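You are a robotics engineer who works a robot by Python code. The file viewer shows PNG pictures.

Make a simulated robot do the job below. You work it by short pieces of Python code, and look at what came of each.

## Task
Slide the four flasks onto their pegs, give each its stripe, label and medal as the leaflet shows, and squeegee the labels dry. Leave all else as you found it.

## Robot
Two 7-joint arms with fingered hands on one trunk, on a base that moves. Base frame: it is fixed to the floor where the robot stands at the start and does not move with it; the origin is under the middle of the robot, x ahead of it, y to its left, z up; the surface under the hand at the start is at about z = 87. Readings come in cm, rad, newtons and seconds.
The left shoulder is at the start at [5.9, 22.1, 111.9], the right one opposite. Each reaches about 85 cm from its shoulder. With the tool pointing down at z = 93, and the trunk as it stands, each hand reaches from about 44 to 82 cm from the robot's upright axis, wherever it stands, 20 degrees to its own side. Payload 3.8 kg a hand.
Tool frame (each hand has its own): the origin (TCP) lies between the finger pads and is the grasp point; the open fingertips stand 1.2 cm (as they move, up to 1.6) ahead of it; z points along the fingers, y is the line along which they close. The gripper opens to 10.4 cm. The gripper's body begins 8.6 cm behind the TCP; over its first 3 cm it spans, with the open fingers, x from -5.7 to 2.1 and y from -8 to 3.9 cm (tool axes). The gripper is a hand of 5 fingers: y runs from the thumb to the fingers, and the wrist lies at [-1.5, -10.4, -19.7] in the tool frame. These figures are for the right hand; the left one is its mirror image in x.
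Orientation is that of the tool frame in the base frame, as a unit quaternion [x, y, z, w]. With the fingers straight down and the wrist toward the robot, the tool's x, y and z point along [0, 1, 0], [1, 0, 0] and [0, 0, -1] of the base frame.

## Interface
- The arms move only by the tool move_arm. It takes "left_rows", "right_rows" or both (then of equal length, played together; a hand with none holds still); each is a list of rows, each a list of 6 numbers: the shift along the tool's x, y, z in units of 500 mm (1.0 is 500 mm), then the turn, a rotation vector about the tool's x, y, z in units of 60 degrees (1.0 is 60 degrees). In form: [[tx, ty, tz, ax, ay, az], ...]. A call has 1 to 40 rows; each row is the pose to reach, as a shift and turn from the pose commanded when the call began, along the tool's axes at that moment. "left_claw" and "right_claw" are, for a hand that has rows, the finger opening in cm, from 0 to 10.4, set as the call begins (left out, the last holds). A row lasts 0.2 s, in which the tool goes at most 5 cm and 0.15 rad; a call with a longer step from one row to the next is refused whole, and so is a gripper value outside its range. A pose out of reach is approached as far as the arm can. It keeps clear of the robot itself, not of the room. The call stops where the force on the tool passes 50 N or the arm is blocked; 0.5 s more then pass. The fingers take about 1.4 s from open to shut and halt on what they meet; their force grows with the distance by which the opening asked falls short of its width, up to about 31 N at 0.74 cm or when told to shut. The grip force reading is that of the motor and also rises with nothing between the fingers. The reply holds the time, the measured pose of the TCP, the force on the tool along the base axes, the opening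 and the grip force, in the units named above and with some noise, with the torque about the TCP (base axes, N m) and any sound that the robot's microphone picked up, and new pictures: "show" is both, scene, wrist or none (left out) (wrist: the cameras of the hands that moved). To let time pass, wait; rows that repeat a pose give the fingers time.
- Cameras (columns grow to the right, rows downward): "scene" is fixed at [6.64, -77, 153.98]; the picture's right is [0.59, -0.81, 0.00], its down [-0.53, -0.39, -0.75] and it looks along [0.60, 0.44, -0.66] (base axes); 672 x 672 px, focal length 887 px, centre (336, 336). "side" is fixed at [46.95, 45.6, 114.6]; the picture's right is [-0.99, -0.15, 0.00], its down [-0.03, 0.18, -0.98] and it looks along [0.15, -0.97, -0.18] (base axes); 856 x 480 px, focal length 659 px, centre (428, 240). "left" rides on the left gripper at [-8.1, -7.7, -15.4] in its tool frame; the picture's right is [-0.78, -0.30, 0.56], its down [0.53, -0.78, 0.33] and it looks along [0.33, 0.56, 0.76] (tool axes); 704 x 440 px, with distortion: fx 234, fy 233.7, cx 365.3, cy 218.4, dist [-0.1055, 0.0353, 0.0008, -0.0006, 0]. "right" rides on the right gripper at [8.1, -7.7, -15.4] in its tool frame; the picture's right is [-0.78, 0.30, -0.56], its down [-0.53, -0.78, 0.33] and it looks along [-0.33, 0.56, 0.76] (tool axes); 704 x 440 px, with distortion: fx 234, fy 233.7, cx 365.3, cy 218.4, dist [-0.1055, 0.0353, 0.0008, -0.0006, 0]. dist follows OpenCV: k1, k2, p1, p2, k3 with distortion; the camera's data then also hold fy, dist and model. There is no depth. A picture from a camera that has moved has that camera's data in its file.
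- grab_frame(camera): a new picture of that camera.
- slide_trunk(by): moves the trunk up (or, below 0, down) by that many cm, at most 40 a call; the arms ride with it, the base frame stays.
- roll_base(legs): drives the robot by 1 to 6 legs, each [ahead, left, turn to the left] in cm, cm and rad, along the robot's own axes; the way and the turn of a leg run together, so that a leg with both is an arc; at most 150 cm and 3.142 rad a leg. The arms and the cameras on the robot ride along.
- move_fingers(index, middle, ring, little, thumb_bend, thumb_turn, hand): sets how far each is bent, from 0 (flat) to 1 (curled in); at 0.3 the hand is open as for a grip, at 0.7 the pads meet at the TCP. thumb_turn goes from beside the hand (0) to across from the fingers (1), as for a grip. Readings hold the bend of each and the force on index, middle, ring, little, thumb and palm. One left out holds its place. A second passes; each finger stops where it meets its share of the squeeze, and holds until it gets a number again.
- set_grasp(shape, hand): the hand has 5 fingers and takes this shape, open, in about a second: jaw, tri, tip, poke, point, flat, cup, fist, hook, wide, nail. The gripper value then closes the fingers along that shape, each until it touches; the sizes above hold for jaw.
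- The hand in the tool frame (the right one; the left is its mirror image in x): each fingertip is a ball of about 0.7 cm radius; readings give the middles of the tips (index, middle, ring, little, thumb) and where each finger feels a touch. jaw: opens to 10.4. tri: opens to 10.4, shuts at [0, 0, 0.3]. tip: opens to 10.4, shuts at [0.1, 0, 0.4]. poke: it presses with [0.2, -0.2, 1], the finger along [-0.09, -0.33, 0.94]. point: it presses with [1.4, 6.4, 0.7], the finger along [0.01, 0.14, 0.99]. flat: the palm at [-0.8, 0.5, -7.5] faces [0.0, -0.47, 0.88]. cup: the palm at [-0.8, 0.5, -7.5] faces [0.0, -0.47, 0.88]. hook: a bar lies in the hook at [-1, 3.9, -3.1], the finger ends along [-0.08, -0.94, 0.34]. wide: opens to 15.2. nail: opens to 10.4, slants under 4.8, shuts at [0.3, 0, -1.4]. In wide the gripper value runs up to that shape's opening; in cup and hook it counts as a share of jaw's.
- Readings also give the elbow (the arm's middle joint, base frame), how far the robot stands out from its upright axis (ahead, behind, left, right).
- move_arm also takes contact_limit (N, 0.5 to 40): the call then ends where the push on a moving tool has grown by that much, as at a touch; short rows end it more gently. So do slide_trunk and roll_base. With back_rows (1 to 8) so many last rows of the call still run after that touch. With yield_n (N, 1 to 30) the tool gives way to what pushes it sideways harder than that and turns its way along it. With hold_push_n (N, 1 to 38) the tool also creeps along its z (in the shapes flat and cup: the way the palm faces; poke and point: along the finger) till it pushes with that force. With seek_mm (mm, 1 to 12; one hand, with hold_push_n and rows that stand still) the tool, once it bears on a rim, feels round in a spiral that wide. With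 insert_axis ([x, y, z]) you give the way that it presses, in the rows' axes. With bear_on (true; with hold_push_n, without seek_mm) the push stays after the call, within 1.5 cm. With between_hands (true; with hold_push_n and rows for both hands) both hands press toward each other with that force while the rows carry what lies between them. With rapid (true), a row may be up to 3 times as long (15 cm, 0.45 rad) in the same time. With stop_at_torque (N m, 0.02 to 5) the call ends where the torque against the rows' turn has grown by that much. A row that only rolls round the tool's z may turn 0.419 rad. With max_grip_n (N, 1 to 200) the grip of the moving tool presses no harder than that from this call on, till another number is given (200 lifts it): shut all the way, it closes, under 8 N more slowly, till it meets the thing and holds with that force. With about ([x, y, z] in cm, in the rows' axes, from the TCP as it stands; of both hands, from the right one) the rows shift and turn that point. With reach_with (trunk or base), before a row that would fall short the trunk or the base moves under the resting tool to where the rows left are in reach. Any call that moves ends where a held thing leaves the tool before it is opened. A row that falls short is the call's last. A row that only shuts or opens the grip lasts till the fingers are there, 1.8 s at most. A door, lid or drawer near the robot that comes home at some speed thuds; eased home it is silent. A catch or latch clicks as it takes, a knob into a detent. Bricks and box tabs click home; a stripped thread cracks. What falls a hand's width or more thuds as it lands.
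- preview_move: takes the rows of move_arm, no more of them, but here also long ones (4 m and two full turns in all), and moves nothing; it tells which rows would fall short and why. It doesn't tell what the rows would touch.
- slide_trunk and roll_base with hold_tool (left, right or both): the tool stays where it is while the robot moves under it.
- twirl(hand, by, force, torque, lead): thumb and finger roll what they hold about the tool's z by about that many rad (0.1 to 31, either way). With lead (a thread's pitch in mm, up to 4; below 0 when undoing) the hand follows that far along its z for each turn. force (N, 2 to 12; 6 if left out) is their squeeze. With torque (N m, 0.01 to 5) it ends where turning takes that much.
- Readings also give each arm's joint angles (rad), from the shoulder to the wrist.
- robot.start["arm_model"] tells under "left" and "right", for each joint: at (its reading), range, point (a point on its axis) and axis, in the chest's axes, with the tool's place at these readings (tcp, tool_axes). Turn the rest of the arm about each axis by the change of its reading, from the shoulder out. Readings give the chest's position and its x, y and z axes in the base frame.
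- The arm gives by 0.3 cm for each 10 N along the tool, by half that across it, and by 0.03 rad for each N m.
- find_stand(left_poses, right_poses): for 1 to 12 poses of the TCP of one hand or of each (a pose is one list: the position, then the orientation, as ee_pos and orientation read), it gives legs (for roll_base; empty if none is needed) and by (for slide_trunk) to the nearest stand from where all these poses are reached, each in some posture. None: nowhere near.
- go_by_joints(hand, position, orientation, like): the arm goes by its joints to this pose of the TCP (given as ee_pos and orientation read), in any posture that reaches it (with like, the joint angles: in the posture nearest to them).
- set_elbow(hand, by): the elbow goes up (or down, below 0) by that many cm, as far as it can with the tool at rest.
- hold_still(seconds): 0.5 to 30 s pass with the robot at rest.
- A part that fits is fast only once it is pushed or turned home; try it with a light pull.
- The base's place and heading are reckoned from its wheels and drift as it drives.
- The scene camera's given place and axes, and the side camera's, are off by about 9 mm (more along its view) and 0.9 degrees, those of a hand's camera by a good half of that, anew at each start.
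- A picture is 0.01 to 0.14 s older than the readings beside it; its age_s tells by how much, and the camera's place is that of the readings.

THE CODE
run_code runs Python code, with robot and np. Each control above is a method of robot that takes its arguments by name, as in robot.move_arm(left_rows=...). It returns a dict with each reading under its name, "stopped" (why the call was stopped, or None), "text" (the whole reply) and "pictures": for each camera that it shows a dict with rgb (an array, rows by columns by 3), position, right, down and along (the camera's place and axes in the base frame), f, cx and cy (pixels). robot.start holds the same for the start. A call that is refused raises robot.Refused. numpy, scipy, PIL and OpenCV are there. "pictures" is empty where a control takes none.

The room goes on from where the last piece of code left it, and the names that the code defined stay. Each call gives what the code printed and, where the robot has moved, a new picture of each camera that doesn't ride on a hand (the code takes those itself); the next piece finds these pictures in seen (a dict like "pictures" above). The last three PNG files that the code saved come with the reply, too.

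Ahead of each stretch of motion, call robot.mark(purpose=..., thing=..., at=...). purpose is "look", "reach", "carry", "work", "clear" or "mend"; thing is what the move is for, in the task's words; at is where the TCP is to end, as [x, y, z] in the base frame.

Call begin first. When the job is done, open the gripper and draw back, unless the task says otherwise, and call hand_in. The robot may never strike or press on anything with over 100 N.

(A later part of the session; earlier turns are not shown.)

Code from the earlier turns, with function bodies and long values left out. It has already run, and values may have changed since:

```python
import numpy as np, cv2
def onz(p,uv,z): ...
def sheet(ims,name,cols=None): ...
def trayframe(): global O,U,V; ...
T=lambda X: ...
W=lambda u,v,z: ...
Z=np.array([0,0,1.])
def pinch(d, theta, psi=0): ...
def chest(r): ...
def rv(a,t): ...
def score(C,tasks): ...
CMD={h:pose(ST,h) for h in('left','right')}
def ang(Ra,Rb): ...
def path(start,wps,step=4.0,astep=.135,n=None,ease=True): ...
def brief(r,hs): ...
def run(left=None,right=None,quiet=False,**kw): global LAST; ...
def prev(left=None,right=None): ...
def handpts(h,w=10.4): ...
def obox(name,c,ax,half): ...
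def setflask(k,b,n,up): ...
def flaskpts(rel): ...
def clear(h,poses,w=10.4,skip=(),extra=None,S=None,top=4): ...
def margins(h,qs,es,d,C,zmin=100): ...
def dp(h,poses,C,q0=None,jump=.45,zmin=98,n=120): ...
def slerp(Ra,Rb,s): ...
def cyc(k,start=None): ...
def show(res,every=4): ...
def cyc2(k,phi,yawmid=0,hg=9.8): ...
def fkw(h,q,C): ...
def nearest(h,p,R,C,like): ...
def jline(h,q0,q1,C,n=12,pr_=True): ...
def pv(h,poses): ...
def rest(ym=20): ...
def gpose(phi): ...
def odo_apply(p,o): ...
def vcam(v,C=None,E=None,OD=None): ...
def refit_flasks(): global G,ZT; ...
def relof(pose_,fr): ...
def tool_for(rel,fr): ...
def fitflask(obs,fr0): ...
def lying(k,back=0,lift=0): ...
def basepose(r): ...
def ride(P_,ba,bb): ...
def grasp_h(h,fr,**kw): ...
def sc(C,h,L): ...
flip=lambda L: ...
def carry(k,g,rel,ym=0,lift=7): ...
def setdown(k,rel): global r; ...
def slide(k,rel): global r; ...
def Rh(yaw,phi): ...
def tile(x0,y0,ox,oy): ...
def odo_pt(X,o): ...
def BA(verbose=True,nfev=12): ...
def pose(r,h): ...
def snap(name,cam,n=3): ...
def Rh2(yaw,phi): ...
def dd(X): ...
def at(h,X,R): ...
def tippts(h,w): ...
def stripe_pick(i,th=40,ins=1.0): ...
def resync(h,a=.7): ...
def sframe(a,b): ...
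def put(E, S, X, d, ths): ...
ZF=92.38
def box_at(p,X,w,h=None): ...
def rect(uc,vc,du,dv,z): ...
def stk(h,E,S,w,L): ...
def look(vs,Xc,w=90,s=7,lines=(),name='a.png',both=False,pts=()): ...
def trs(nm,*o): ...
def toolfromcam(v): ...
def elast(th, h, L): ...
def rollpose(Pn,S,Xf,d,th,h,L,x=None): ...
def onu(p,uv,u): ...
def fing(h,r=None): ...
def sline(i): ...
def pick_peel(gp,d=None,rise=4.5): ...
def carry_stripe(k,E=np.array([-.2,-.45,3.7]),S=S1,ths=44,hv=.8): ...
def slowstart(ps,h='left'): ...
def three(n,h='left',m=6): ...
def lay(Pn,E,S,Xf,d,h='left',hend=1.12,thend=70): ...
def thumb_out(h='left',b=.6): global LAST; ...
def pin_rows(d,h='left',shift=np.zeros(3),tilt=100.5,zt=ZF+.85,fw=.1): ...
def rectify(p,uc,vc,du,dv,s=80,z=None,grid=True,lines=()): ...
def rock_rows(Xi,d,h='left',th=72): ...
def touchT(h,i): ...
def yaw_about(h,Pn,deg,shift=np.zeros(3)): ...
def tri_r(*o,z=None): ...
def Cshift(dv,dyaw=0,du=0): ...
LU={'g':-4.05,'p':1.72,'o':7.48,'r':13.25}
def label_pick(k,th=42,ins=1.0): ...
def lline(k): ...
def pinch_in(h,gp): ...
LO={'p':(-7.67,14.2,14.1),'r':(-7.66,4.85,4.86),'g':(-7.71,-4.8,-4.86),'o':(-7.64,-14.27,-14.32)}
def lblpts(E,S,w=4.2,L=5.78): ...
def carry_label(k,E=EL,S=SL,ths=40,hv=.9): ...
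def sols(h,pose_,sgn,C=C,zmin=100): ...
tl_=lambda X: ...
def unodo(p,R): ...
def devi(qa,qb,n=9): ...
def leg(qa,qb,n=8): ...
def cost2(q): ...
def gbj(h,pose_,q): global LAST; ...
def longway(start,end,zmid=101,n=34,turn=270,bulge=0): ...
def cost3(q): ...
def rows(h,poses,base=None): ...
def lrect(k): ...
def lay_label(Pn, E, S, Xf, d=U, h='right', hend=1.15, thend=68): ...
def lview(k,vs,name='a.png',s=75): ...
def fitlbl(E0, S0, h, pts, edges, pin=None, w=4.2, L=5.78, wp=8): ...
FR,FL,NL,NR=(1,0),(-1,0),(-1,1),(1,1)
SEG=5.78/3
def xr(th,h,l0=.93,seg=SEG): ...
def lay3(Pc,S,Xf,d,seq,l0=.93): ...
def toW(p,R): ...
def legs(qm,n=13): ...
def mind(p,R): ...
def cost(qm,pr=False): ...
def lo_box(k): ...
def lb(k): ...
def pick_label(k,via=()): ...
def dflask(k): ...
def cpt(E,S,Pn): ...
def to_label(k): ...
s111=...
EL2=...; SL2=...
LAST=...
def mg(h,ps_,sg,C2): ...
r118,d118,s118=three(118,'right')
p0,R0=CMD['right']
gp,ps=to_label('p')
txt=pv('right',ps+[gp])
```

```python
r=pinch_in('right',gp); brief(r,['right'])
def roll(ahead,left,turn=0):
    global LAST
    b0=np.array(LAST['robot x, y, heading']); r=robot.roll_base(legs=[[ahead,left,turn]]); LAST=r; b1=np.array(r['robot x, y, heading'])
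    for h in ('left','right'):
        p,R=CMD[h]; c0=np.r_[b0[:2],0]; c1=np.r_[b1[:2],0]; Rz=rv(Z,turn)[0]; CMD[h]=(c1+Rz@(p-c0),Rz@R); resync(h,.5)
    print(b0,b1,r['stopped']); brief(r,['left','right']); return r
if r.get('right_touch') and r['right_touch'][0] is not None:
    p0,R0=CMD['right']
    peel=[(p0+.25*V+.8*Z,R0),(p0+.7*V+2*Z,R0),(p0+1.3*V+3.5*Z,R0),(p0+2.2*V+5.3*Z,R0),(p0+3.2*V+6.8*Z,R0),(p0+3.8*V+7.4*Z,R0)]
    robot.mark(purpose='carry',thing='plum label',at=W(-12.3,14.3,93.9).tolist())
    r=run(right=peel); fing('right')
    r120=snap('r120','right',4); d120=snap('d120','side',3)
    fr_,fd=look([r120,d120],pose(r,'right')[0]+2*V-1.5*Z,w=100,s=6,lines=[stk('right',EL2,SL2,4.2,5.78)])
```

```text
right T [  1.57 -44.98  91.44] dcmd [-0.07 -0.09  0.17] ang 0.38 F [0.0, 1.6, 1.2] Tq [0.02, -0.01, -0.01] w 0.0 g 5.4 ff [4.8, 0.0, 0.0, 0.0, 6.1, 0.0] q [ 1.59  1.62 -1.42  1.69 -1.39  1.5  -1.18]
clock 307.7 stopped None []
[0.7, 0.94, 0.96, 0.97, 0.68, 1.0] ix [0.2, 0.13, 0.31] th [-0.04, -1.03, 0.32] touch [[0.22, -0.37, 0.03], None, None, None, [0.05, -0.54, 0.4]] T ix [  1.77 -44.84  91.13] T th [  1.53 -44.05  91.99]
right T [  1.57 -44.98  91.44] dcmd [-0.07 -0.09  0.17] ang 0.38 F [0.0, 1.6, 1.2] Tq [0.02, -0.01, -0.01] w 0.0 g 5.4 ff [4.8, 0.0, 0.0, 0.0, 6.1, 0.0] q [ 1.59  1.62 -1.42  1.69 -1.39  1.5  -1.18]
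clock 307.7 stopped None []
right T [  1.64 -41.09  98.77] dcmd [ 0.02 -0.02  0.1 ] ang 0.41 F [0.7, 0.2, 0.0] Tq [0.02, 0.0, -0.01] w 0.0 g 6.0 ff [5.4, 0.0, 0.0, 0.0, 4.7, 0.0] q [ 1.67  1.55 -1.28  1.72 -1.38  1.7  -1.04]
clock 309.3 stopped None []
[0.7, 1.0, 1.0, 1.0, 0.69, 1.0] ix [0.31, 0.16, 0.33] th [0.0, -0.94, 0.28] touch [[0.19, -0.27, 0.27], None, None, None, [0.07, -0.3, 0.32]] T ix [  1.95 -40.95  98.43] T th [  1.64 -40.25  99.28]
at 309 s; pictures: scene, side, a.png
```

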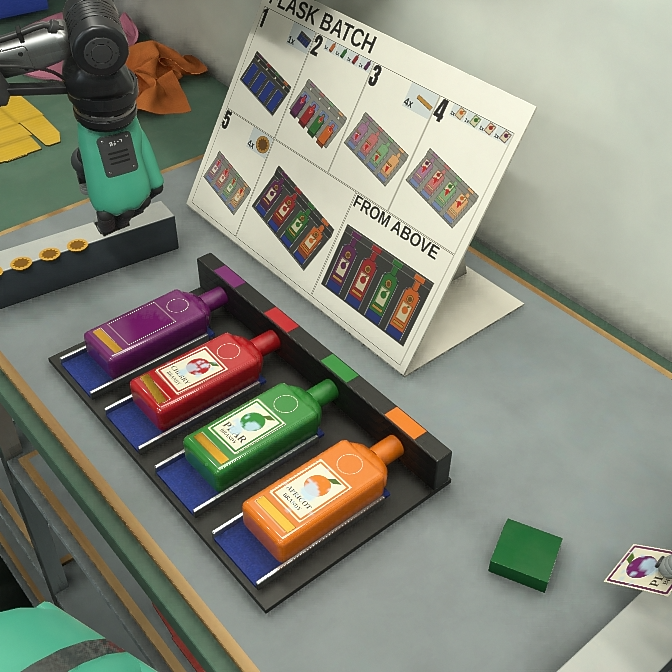

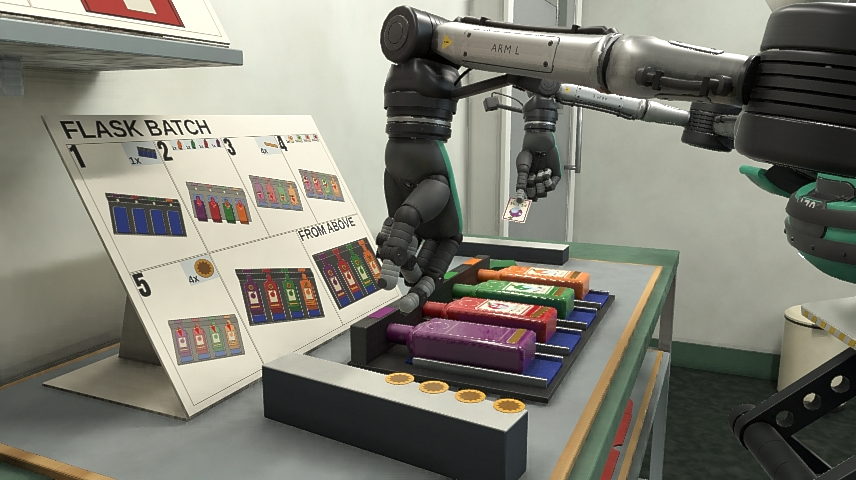

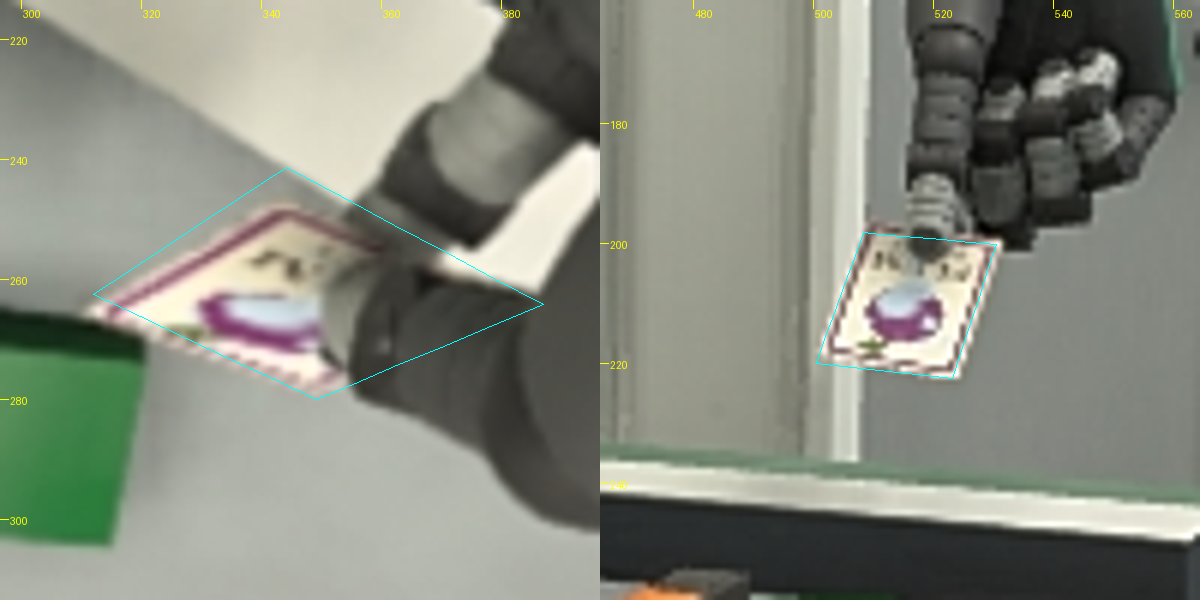

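```python
r=roll(2.3,8.4)
r121,d121,s121=three(121,'right'); l121=snap('l121','left',4)
fr_,fd,fs_=look([r121,d121,s121],pose(r,'right')[0]+2*V-1.5*Z,w=120,s=5,lines=[stk('right',EL2,SL2,4.2,5.78)],both=True)
sheet([rectify(r121,-8,-12,20,22,40,lines=[lo_box(k) for k in 'go']),rectify(l121,-10,10,20,22,40,lines=[lo_box(k) for k in 'pr'])],'b.png')
```

```text
[  2.1  -38.4    0.06] [  4.01 -29.13   0.06] None
left T [-8.58 35.56 99.56] dcmd [-0.12 -0.43  0.03] ang 0.19 F [0.9, -0.2, 1.4] Tq [-0.01, 0.01, 0.0] w 2.44 g 0.1 ff [0.0, 0.0, 0.0, 0.0, 0.0, 0.0] q [ 1.88  0.68 -1.52  1.38  1.51 -1.76 -1.34]
right T [  0.98 -32.52  98.72] dcmd [-0.15 -0.42  0.03] ang 0.29 F [-0.5, -0.4, -1.2] Tq [-0.01, 0.04, 0.0] w 0.0 g 6.2 ff [5.5, 0.0, 0.1, 0.0, 5.4, 0.0] q [ 1.67  1.55 -1.28  1.72 -1.38  1.7  -1.04]
clock 311.1 stopped None []
at 311 s; pictures: scene, side, a.png, b.png
```

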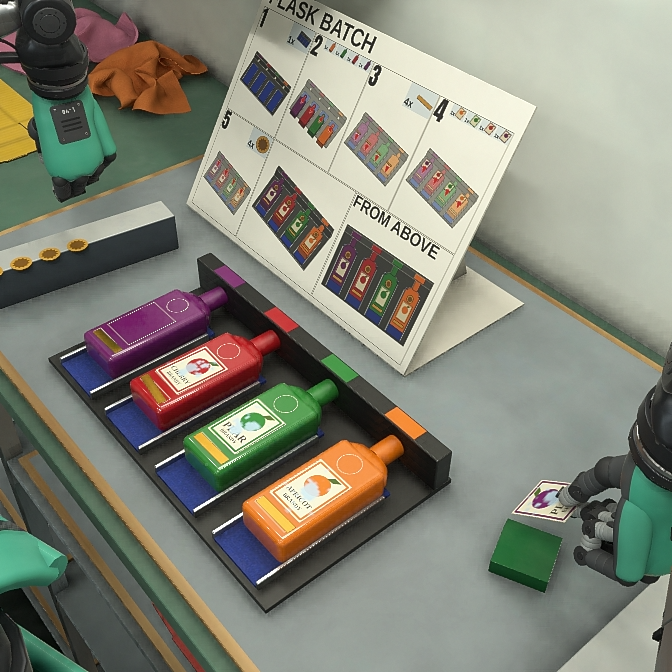

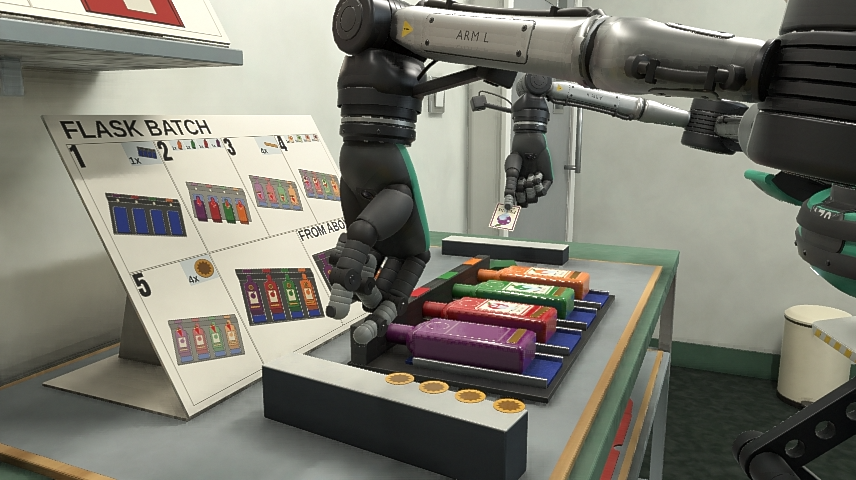

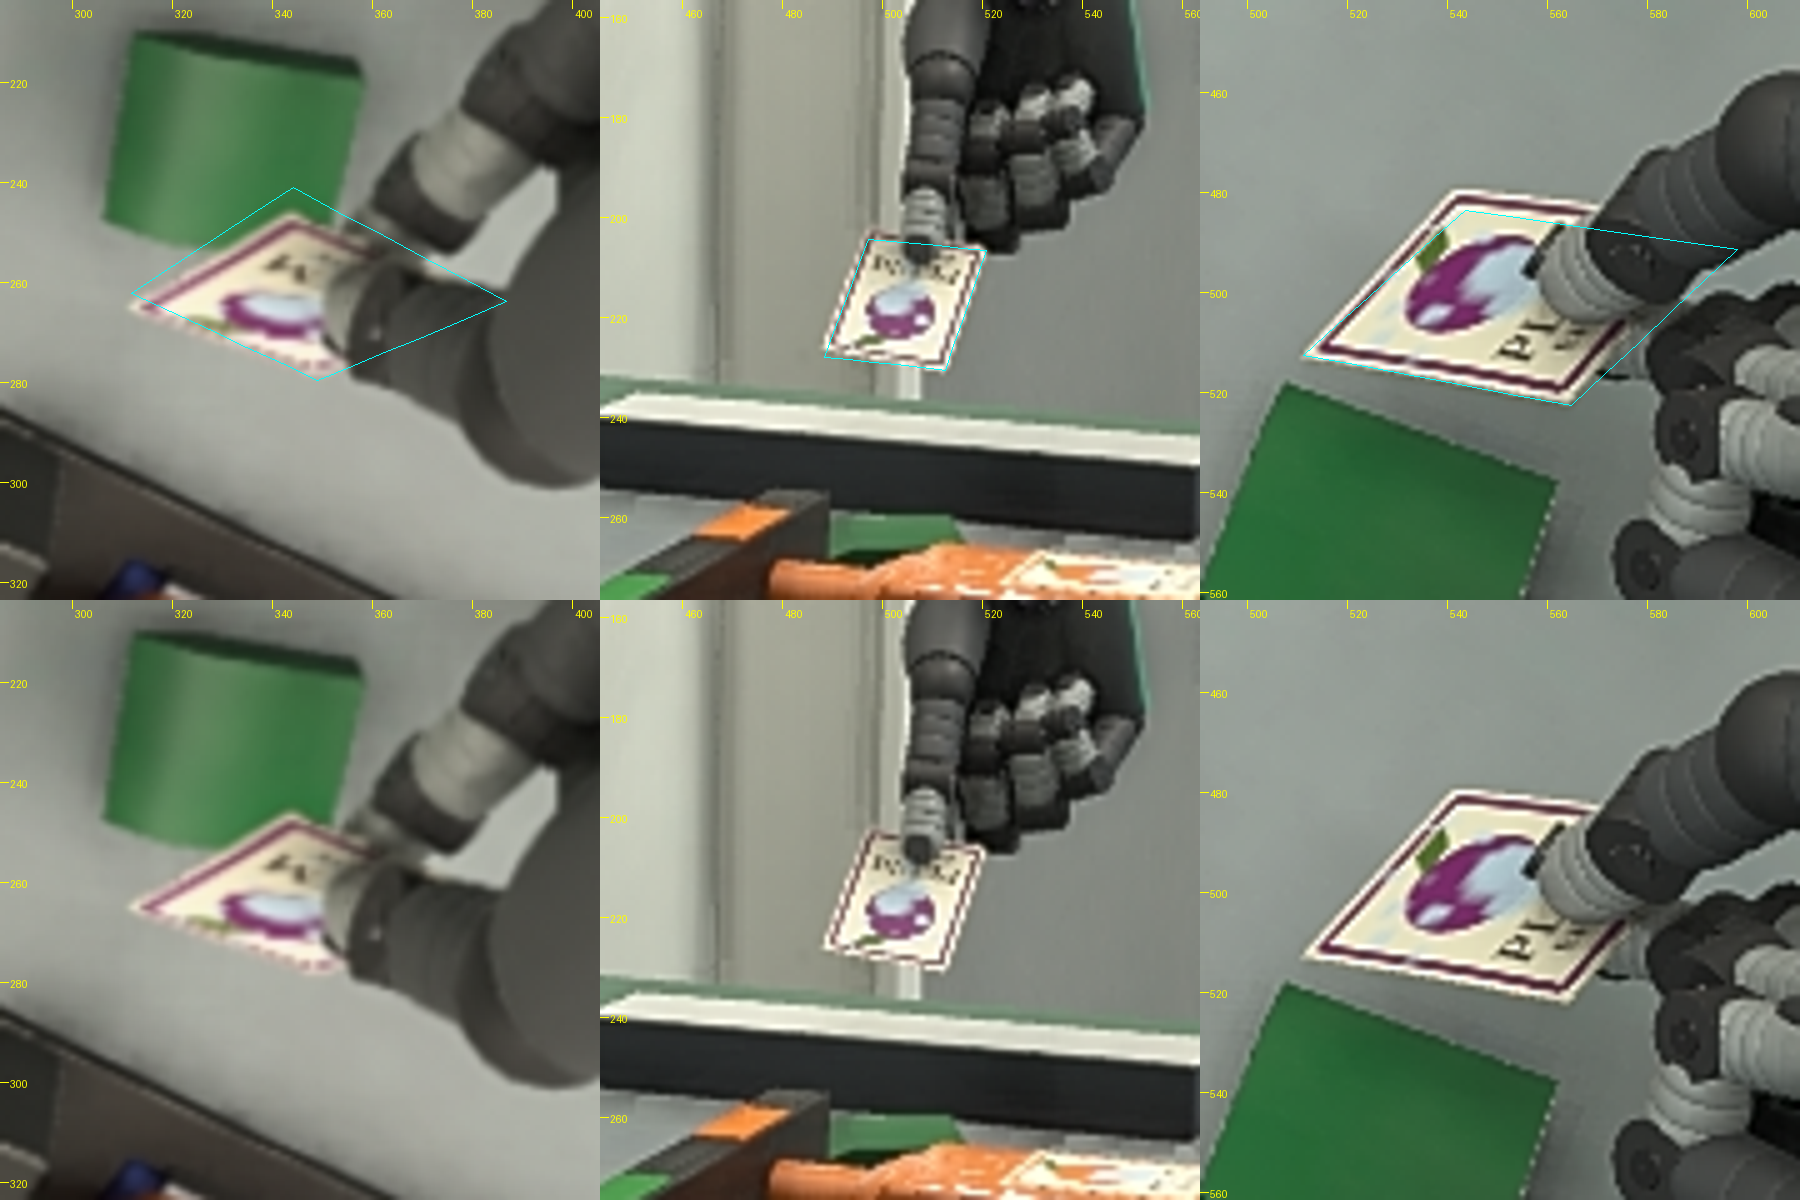

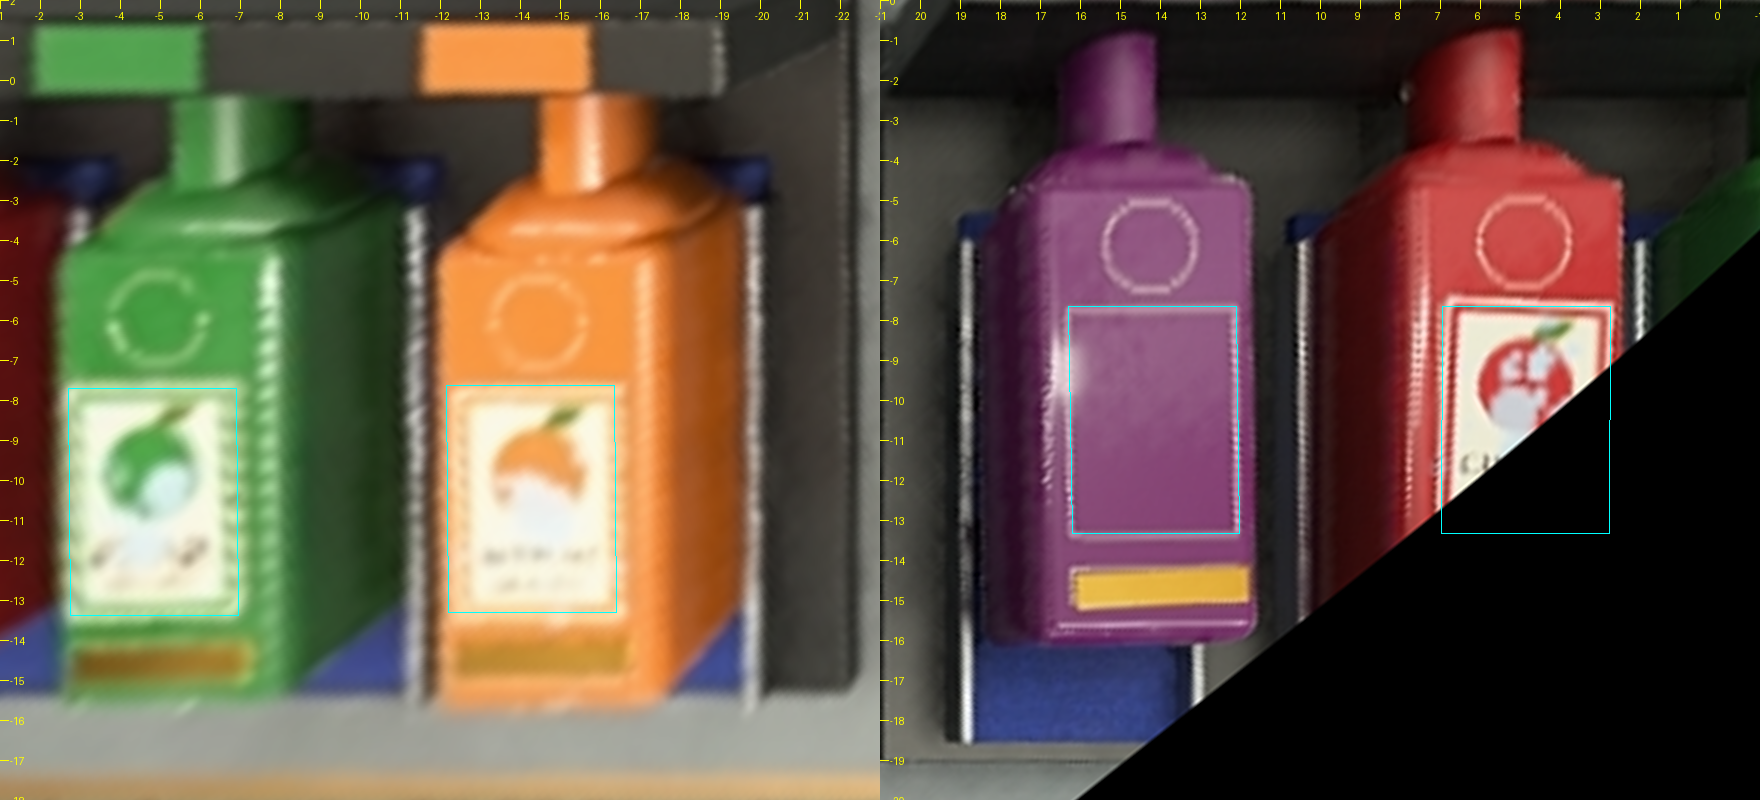

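```python
resync('left',.9); resync('right',.9)
Pn=np.array([.13,-.29,.3])
Ep,Sp=fitlbl(EL2,SL2,'right',[(r121,fr_(128,908),FR),(r121,fr_(291,812),NR),(s121,fs_(1454,789),FR),(s121,fs_(1302,956),FL),(s121,fs_(1570,1002),NL),(d121,fd(823,948),FR),(d121,fd(946,971),FL),(d121,fd(870,829),NR),(d121,fd(986,846),NL)],
  [(r121,fr_(430,872),(NR,NL)),(r121,fr_(320,978),(FR,FL))],pin=Pn)
print('pinch to far',(Ep-Pn)@Sp[:,2],'side',(Pn-Ep)@Sp[:,0])
dP=dflask('p'); XfP=W(-7.85,14.2,ZF+.03); Pc=cpt(Ep,Sp,Pn); l0=np.linalg.norm(Ep-Pc)-2*SEG; print(l0)
ly=lay3(Pc,Sp,XfP,dP,[(45,4.3),(45,3.6),(45,3.3),(47,2.9),(50.5,2.5),(54,2.25)],l0)
p0,R0=CMD['right']; t0=T(p0); t1=T(ly[0][0])
b=(W(-4,-22,100.3),slerp(R0,ly[0][1],.3)); c=(W(-11,8,99.3),slerp(R0,ly[0][1],.95))
ps=path(CMD['right'],[b,c,ly[0]]); clear('right',ps,S=np.vstack([tippts('right',0),lblpts(Ep,Sp)])); txt=pv('right',ps+ly[1:]+lay3(Pc,Sp,XfP,dP,[(60,1.7),(68,1.3),(80,1.3),(92,1.3)],l0)); print(txt)
```

```text
res [-0.1  0.7 -0.3  0.3  0.7  0.7  0.4 -0.   0.   0.2  0.3  0.1  0.  -0.2 -0.3  0.1  0.2  0.5 -0.2 -0.5 -0.3 -0.  -0.1 -0.  -0.   0.  -0.1]
E [ 0.03 -0.67  5.17] b [ 0.99 -0.15 -0.01] a [-0.01 -0.09  1.  ]
[[3.09, -28.04, 95.98], [-1.06, -28.46, 95.49], [-1.02, -33.05, 98.99], [3.13, -32.64, 99.48]]
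pinch to far 4.883384691506759 side 0.06970577782319404
1.0300513581734254
clear right 16 rows [(0.86, 'fp', 15, (-2.0, -0.4, 5.2)), (2.88, 'fr', 13, (2.1, -1.0, 5.2)), (3.54, 'tray', 15, (-2.0, -0.4, 5.2)), (4.05, 'fg', 10, (2.1, -1.0, 5.2))]
every row is in reach
at 311 s; pictures: scene, side
```

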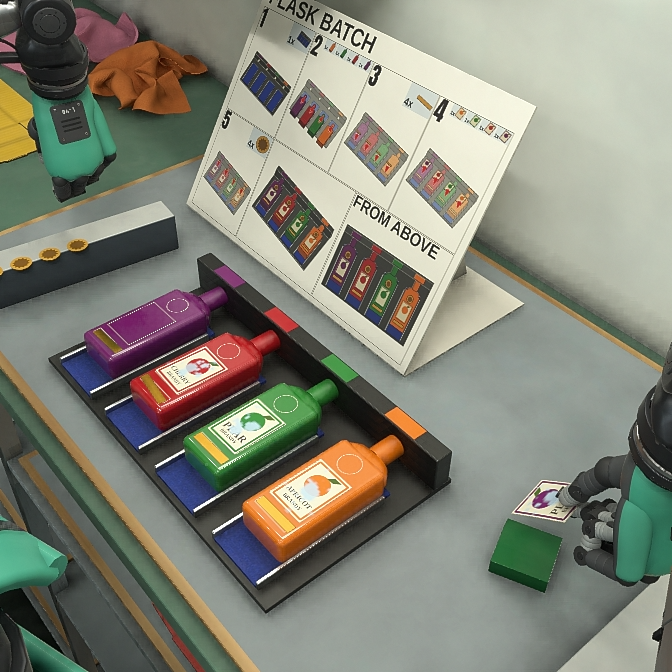

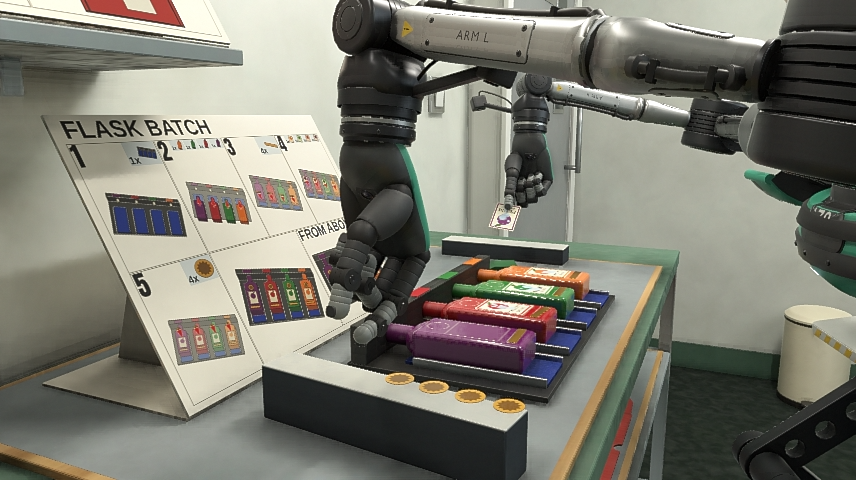

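```python
C=chest(LAST); qL=np.array(LAST['left_joint angles']); pl,Rl,psl=fkw('left',qL,C); print([T(x).round(0).tolist() for x in psl],T(pl))
def seg(a,b,n=12): return np.linspace(a,b,n)
HL=pl+tippts('left',2.4)[:,:3]@Rl.T
PL_=np.vstack([seg(psl[3],psl[5]),seg(psl[5],pl),HL])
for th in (45,60,72,95):
    ps_=(W(-12.4,14.4,94.5),pinch(U,th)@Sp.T if False else pinch(U,th)); q=nearest('right',*unodo(*ps_),C,np.array([1.9,0.1,-1.6,1.3,-1.2,1.5,1.6])); p_,R_,pr=fkw('right',q,C)
    PR=np.vstack([seg(pr[3],pr[5]),seg(pr[5],p_),p_+tippts('right',0)[:,:3]@R_.T]); D=np.linalg.norm(PL_[:,None]-PR[None],axis=2); i,j=np.unravel_index(D.argmin(),D.shape)
    print(th,q.round(2),D.min().round(1),T(PL_[i]).round(0),T(PR[j]).round(0))
```

```text
[[-55.0, 9.0, 112.0], [-57.0, 16.0, 112.0], [-52.0, 23.0, 113.0], [-39.0, 39.0, 116.0], [-28.0, 37.0, 118.0], [-8.0, 29.0, 121.0], [-8.0, 30.0, 115.0]] [-8.49 35.88 99.58]
45 [ 1.99  0.08 -1.72  1.54 -1.45  1.48  1.76] 12.1 [-10.  28. 104.] [-16.  19.  99.]
60 [ 1.93  0.09 -1.66  1.36 -1.25  1.54  1.58] 11.2 [-10.  28. 104.] [-15.  19. 100.]
72 [ 1.85  0.07 -1.59  1.19 -1.13  1.64  1.47] 10.6 [-10.  28. 104.] [-14.  19. 100.]
95 [ 1.73 -0.07 -1.48  0.73 -0.96  1.9   1.26] 10.0 [-10.  28. 104.] [-14.  19. 104.]
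at 311 s; pictures: none, as the robot has not moved
```

```python
r=run(right=ps); fing('right')
r122,d122,s122=three(122,'right')
fr_,fd,fs_=look([r122,d122,s122],W(-9.4,14.2,94.6),w=100,s=6,lines=[stk('right',Ep,Sp,4.2,5.78),lo_box('p')],both=True)
```

```text
right T [-11.66  14.11  96.72] dcmd [-0.02 -0.13 -0.08] ang 0.4 F [-1.2, -0.4, 0.5] Tq [-0.07, -0.02, 0.03] w 0.0 g 6.2 ff [5.8, 0.1, 0.0, 0.0, 5.4, 0.0] q [ 1.8   0.16 -1.45  1.54 -1.58  1.61  1.81]
clock 314.7 stopped None []
[0.7, 1.0, 1.0, 1.0, 0.69, 1.0] ix [0.15, 0.24, 0.43] th [0.07, -0.85, 0.31] touch [[0.18, -0.18, 0.39], None, None, None, [0.24, -0.35, 0.25]] T ix [-11.57  14.    96.22] T th [-10.82  13.92  97.02]
at 315 s; pictures: scene, side, a.png
```

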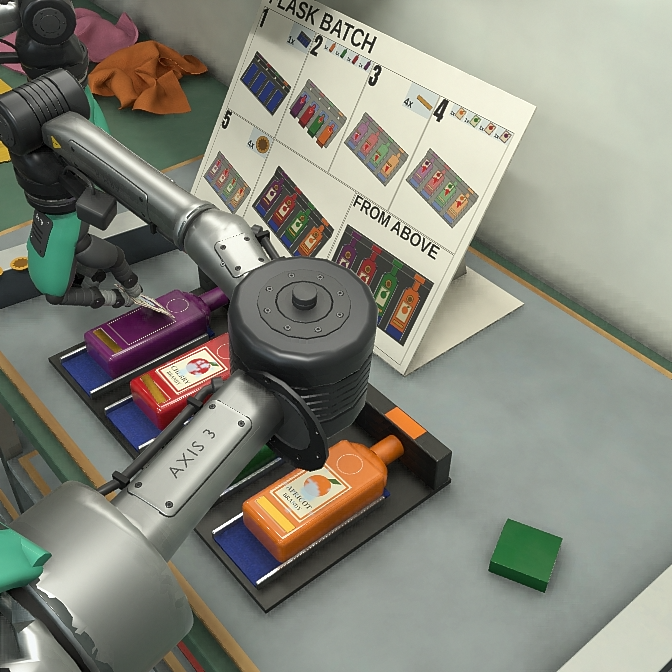

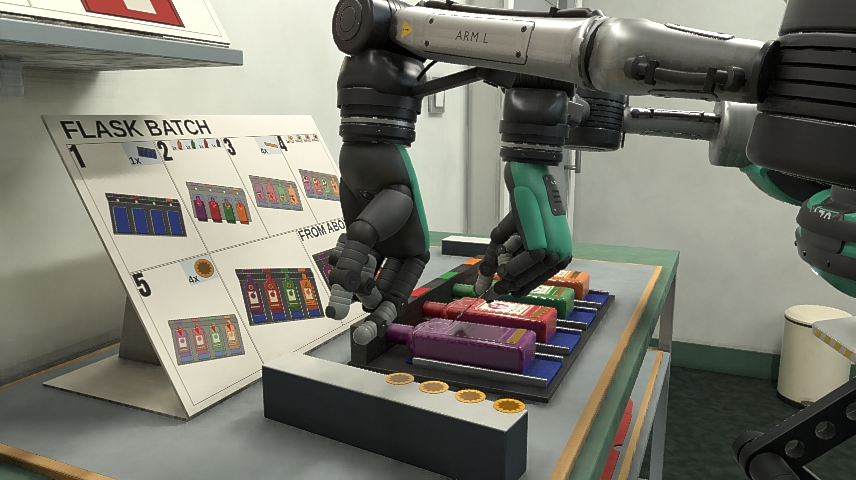

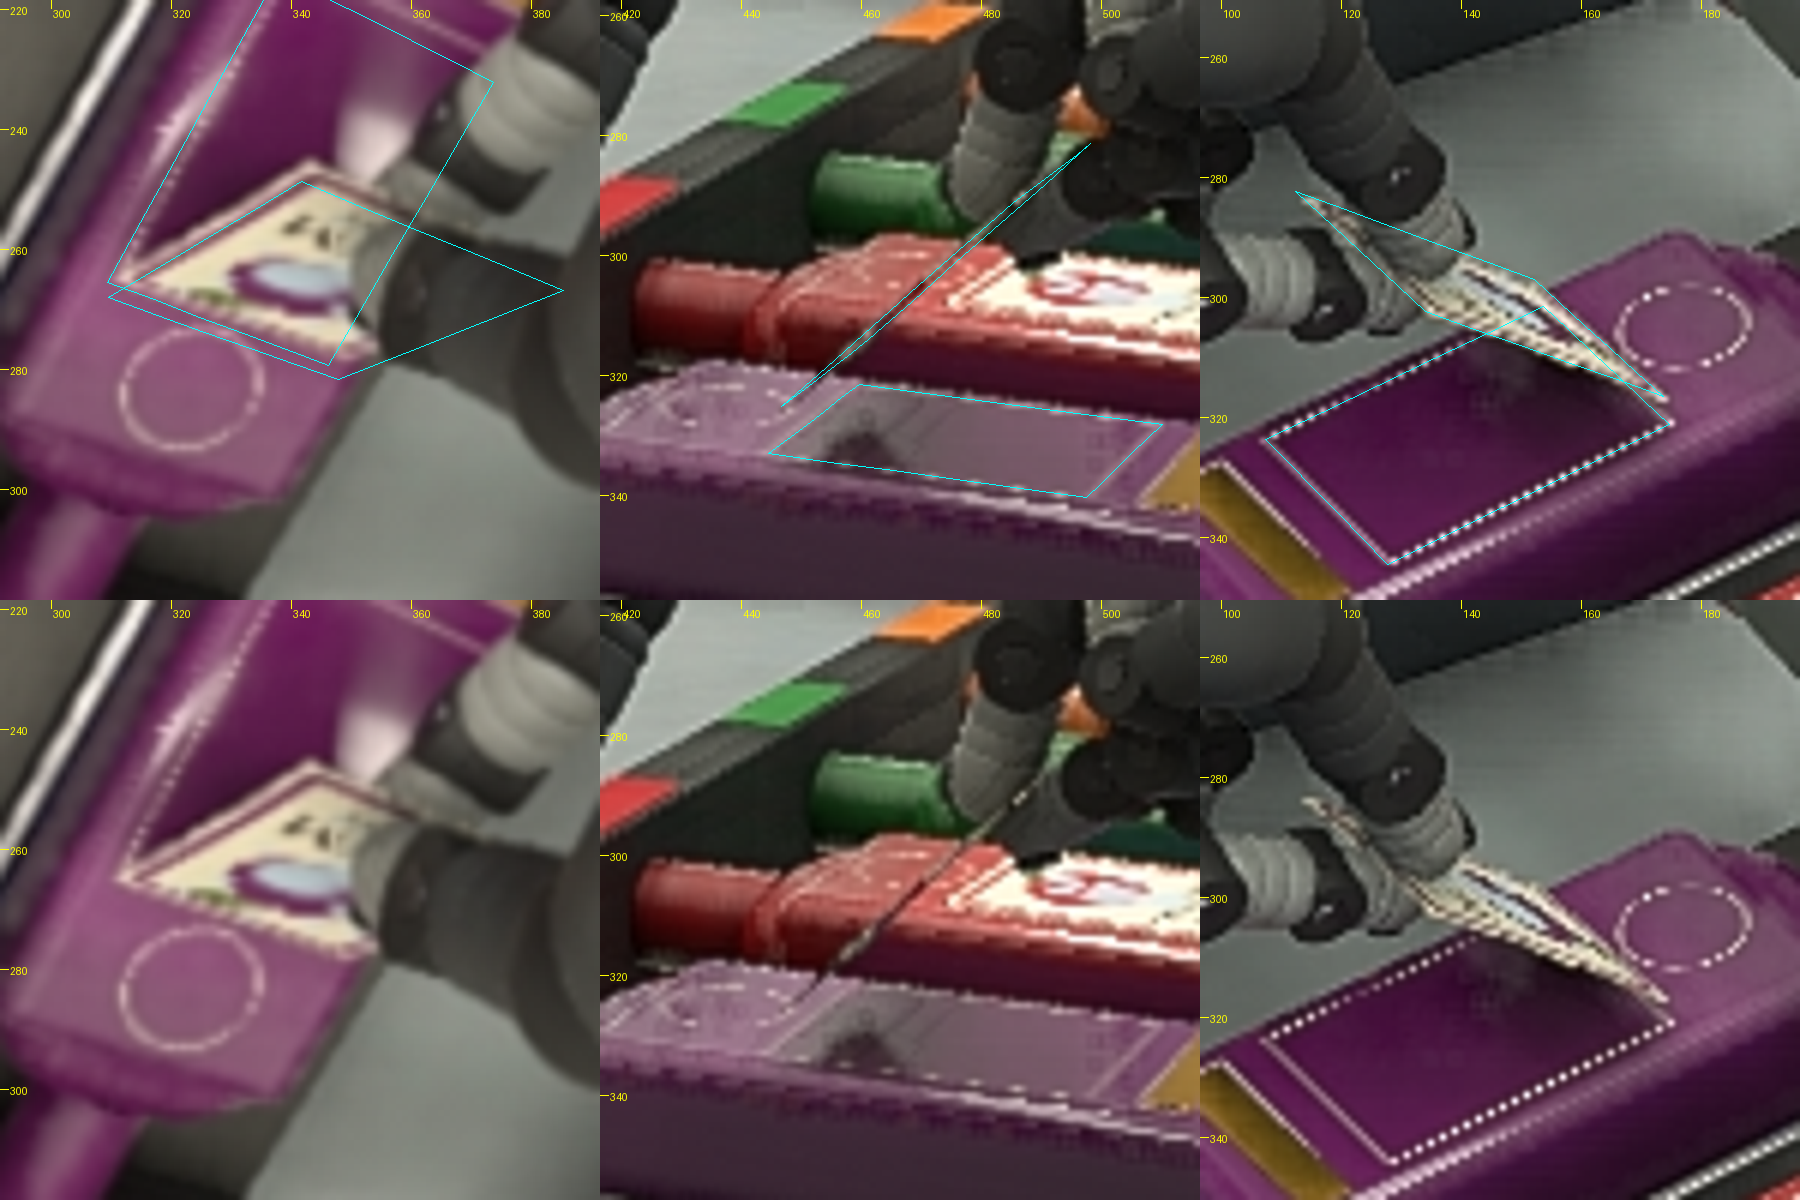

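```python
r=run(right=ly[1:]); fing('right')
r123,d123,s123=three(123,'right')
sheet([rectify(p,-9.6,14.2,11,7,80) for p in (r123,s123)],'b.png')
```

```text
right T [-12.31  14.21  94.88] dcmd [ 0.05 -0.03  0.07] ang 0.23 F [0.8, -0.4, -0.3] Tq [0.01, -0.01, 0.02] w 0.0 g 5.5 ff [5.6, 0.0, 0.0, 0.0, 5.4, 0.1] q [ 1.74  0.15 -1.42  1.46 -1.49  1.62  1.75]
clock 316.0 stopped None []
[0.7, 1.0, 1.0, 1.0, 0.69, 1.0] ix [0.21, 0.24, 0.39] th [0.07, -0.85, 0.31] touch [[0.2, -0.18, 0.31], None, None, None, [0.2, -0.3, 0.29]] T ix [-12.33  14.04  94.41] T th [-11.43  14.03  95.04]
at 316 s; pictures: scene, side, b.png
```

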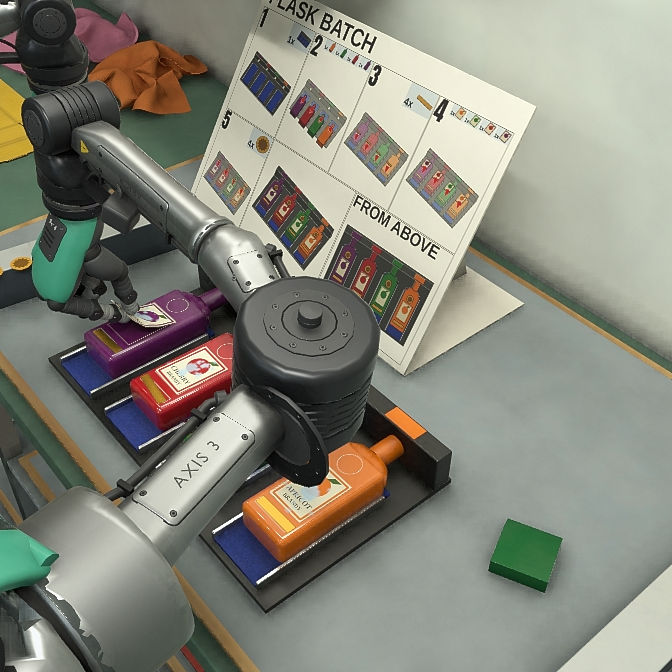

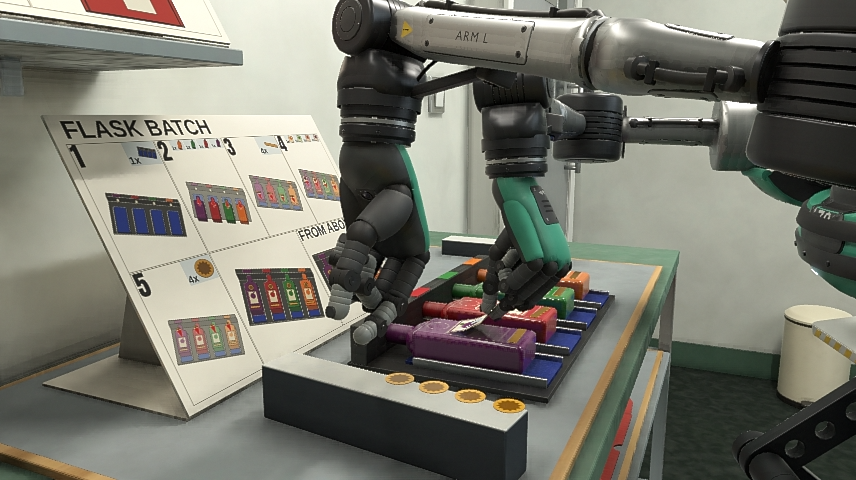

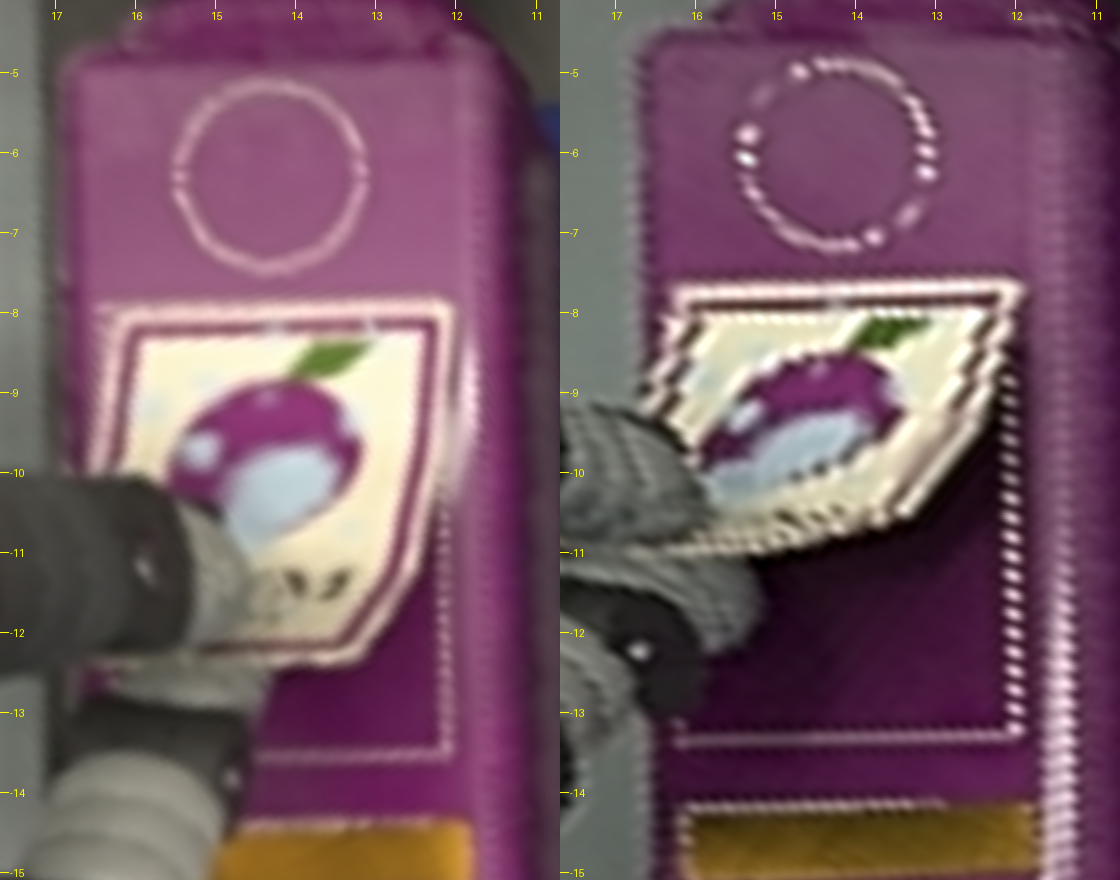

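```python
XfP=W(-7.83,14.37,ZF+.03)
ps=lay3(Pc,Sp,XfP,dP,[(54.5,2.2),(56,2.05),(58,1.88)],l0)
r=run(right=ps); fing('right')
r124,d124,s124=three(124,'right')
sheet([rectify(p,-9.6,14.2,11,7,80) for p in (r124,s124)],'b.png')
```

```text
right T [-12.4   14.36  94.45] dcmd [-0.01 -0.03 -0.01] ang 0.14 F [-0.7, 0.1, -0.2] Tq [0.02, 0.02, 0.01] w 0.0 g 5.6 ff [5.7, 0.0, 0.1, 0.0, 5.4, 0.0] q [ 1.72  0.15 -1.41  1.41 -1.45  1.63  1.71]
clock 316.9 stopped None []
[0.7, 1.0, 1.0, 1.0, 0.69, 1.0] ix [0.21, 0.24, 0.39] th [0.07, -0.85, 0.31] touch [[0.22, -0.23, 0.24], None, None, None, [0.22, -0.29, 0.3]] T ix [-12.46  14.19  93.98] T th [-11.51  14.18  94.55]
at 317 s; pictures: scene, side, b.png
```

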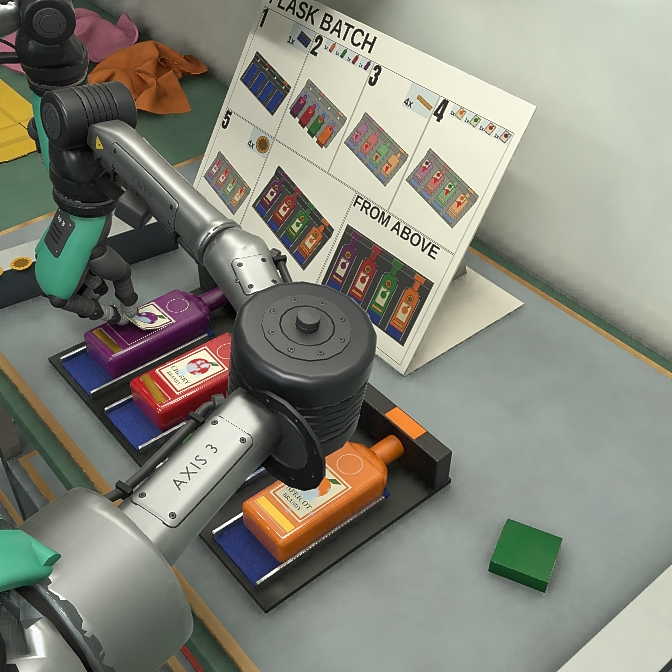

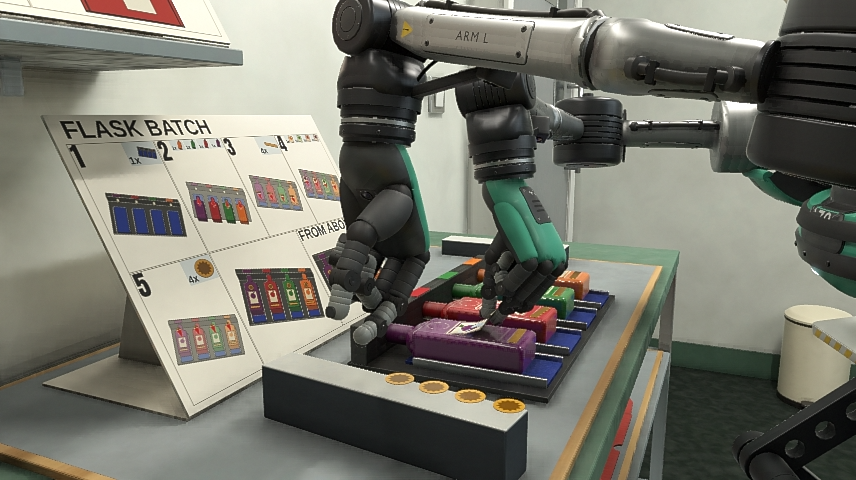

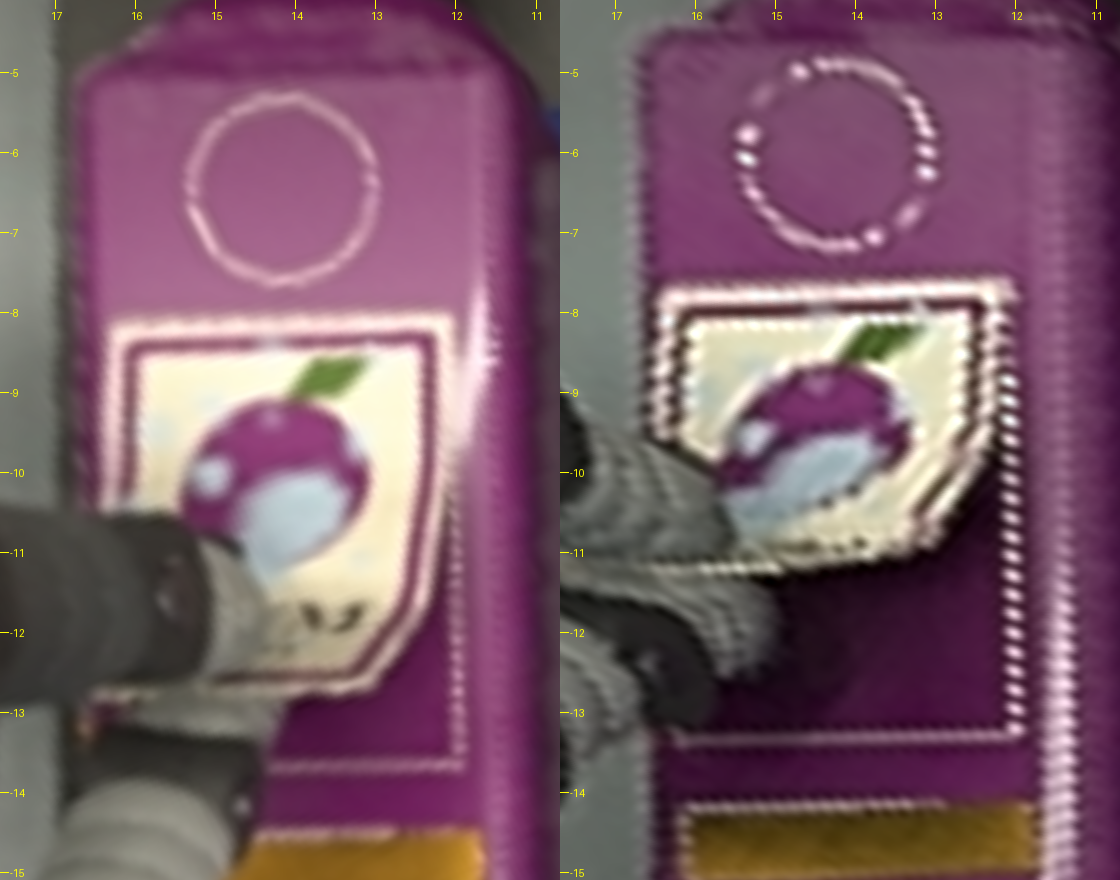

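```python
XfP=W(-7.84,14.31,ZF+.03)
ps=lay3(Pc,Sp,XfP,dP,[(62,1.58),(65.5,1.35),(68.5,1.2)],l0)
r=run(right=ps); fing('right')
robot.mark(purpose='work',thing='plum label: pin it with the thumb',at=CMD['right'][0].tolist())
r=thumb_out('right',.55)
r125,d125,s125=three(125,'right')
sheet([rectify(p,-9.6,14.2,11,7,80) for p in (r125,s125)],'b.png')
ps=pin_rows(dP,'right',tilt=94,zt=93.33,fw=-.5); print(pv('right',ps))
```

```text
right T [-12.39  14.36  93.79] dcmd [-0.02  0.04 -0.05] ang 0.21 F [0.0, 0.0, 0.9] Tq [-0.02, -0.01, 0.0] w 0.0 g 6.2 ff [5.6, 0.0, 0.1, 0.0, 5.4, 0.1] q [ 1.68  0.12 -1.36  1.25 -1.33  1.68  1.62]
clock 317.9 stopped None []
[0.7, 1.0, 1.0, 1.0, 0.69, 1.0] ix [0.21, 0.24, 0.39] th [0.07, -0.85, 0.31] touch [[0.18, -0.16, 0.36], None, None, None, [0.19, -0.32, 0.35]] T ix [-12.54  14.19  93.34] T th [-11.5   14.18  93.72]
[0.71, 1.0, 1.0, 1.0, 0.58, 1.0] ix [0.32, -0.1, 0.33] th [-0.11, -2.56, 0.39] touch [[0.17, -0.67, 0.33], None, None, None, None] T ix [-12.27  14.04  93.46] T th [-9.86 14.13 94.1 ]
dz 0.03 index [-12.71  14.    93.56] thumb [-10.23  14.09  93.33]
every row is in reach
at 319 s; pictures: scene, side, b.png
```

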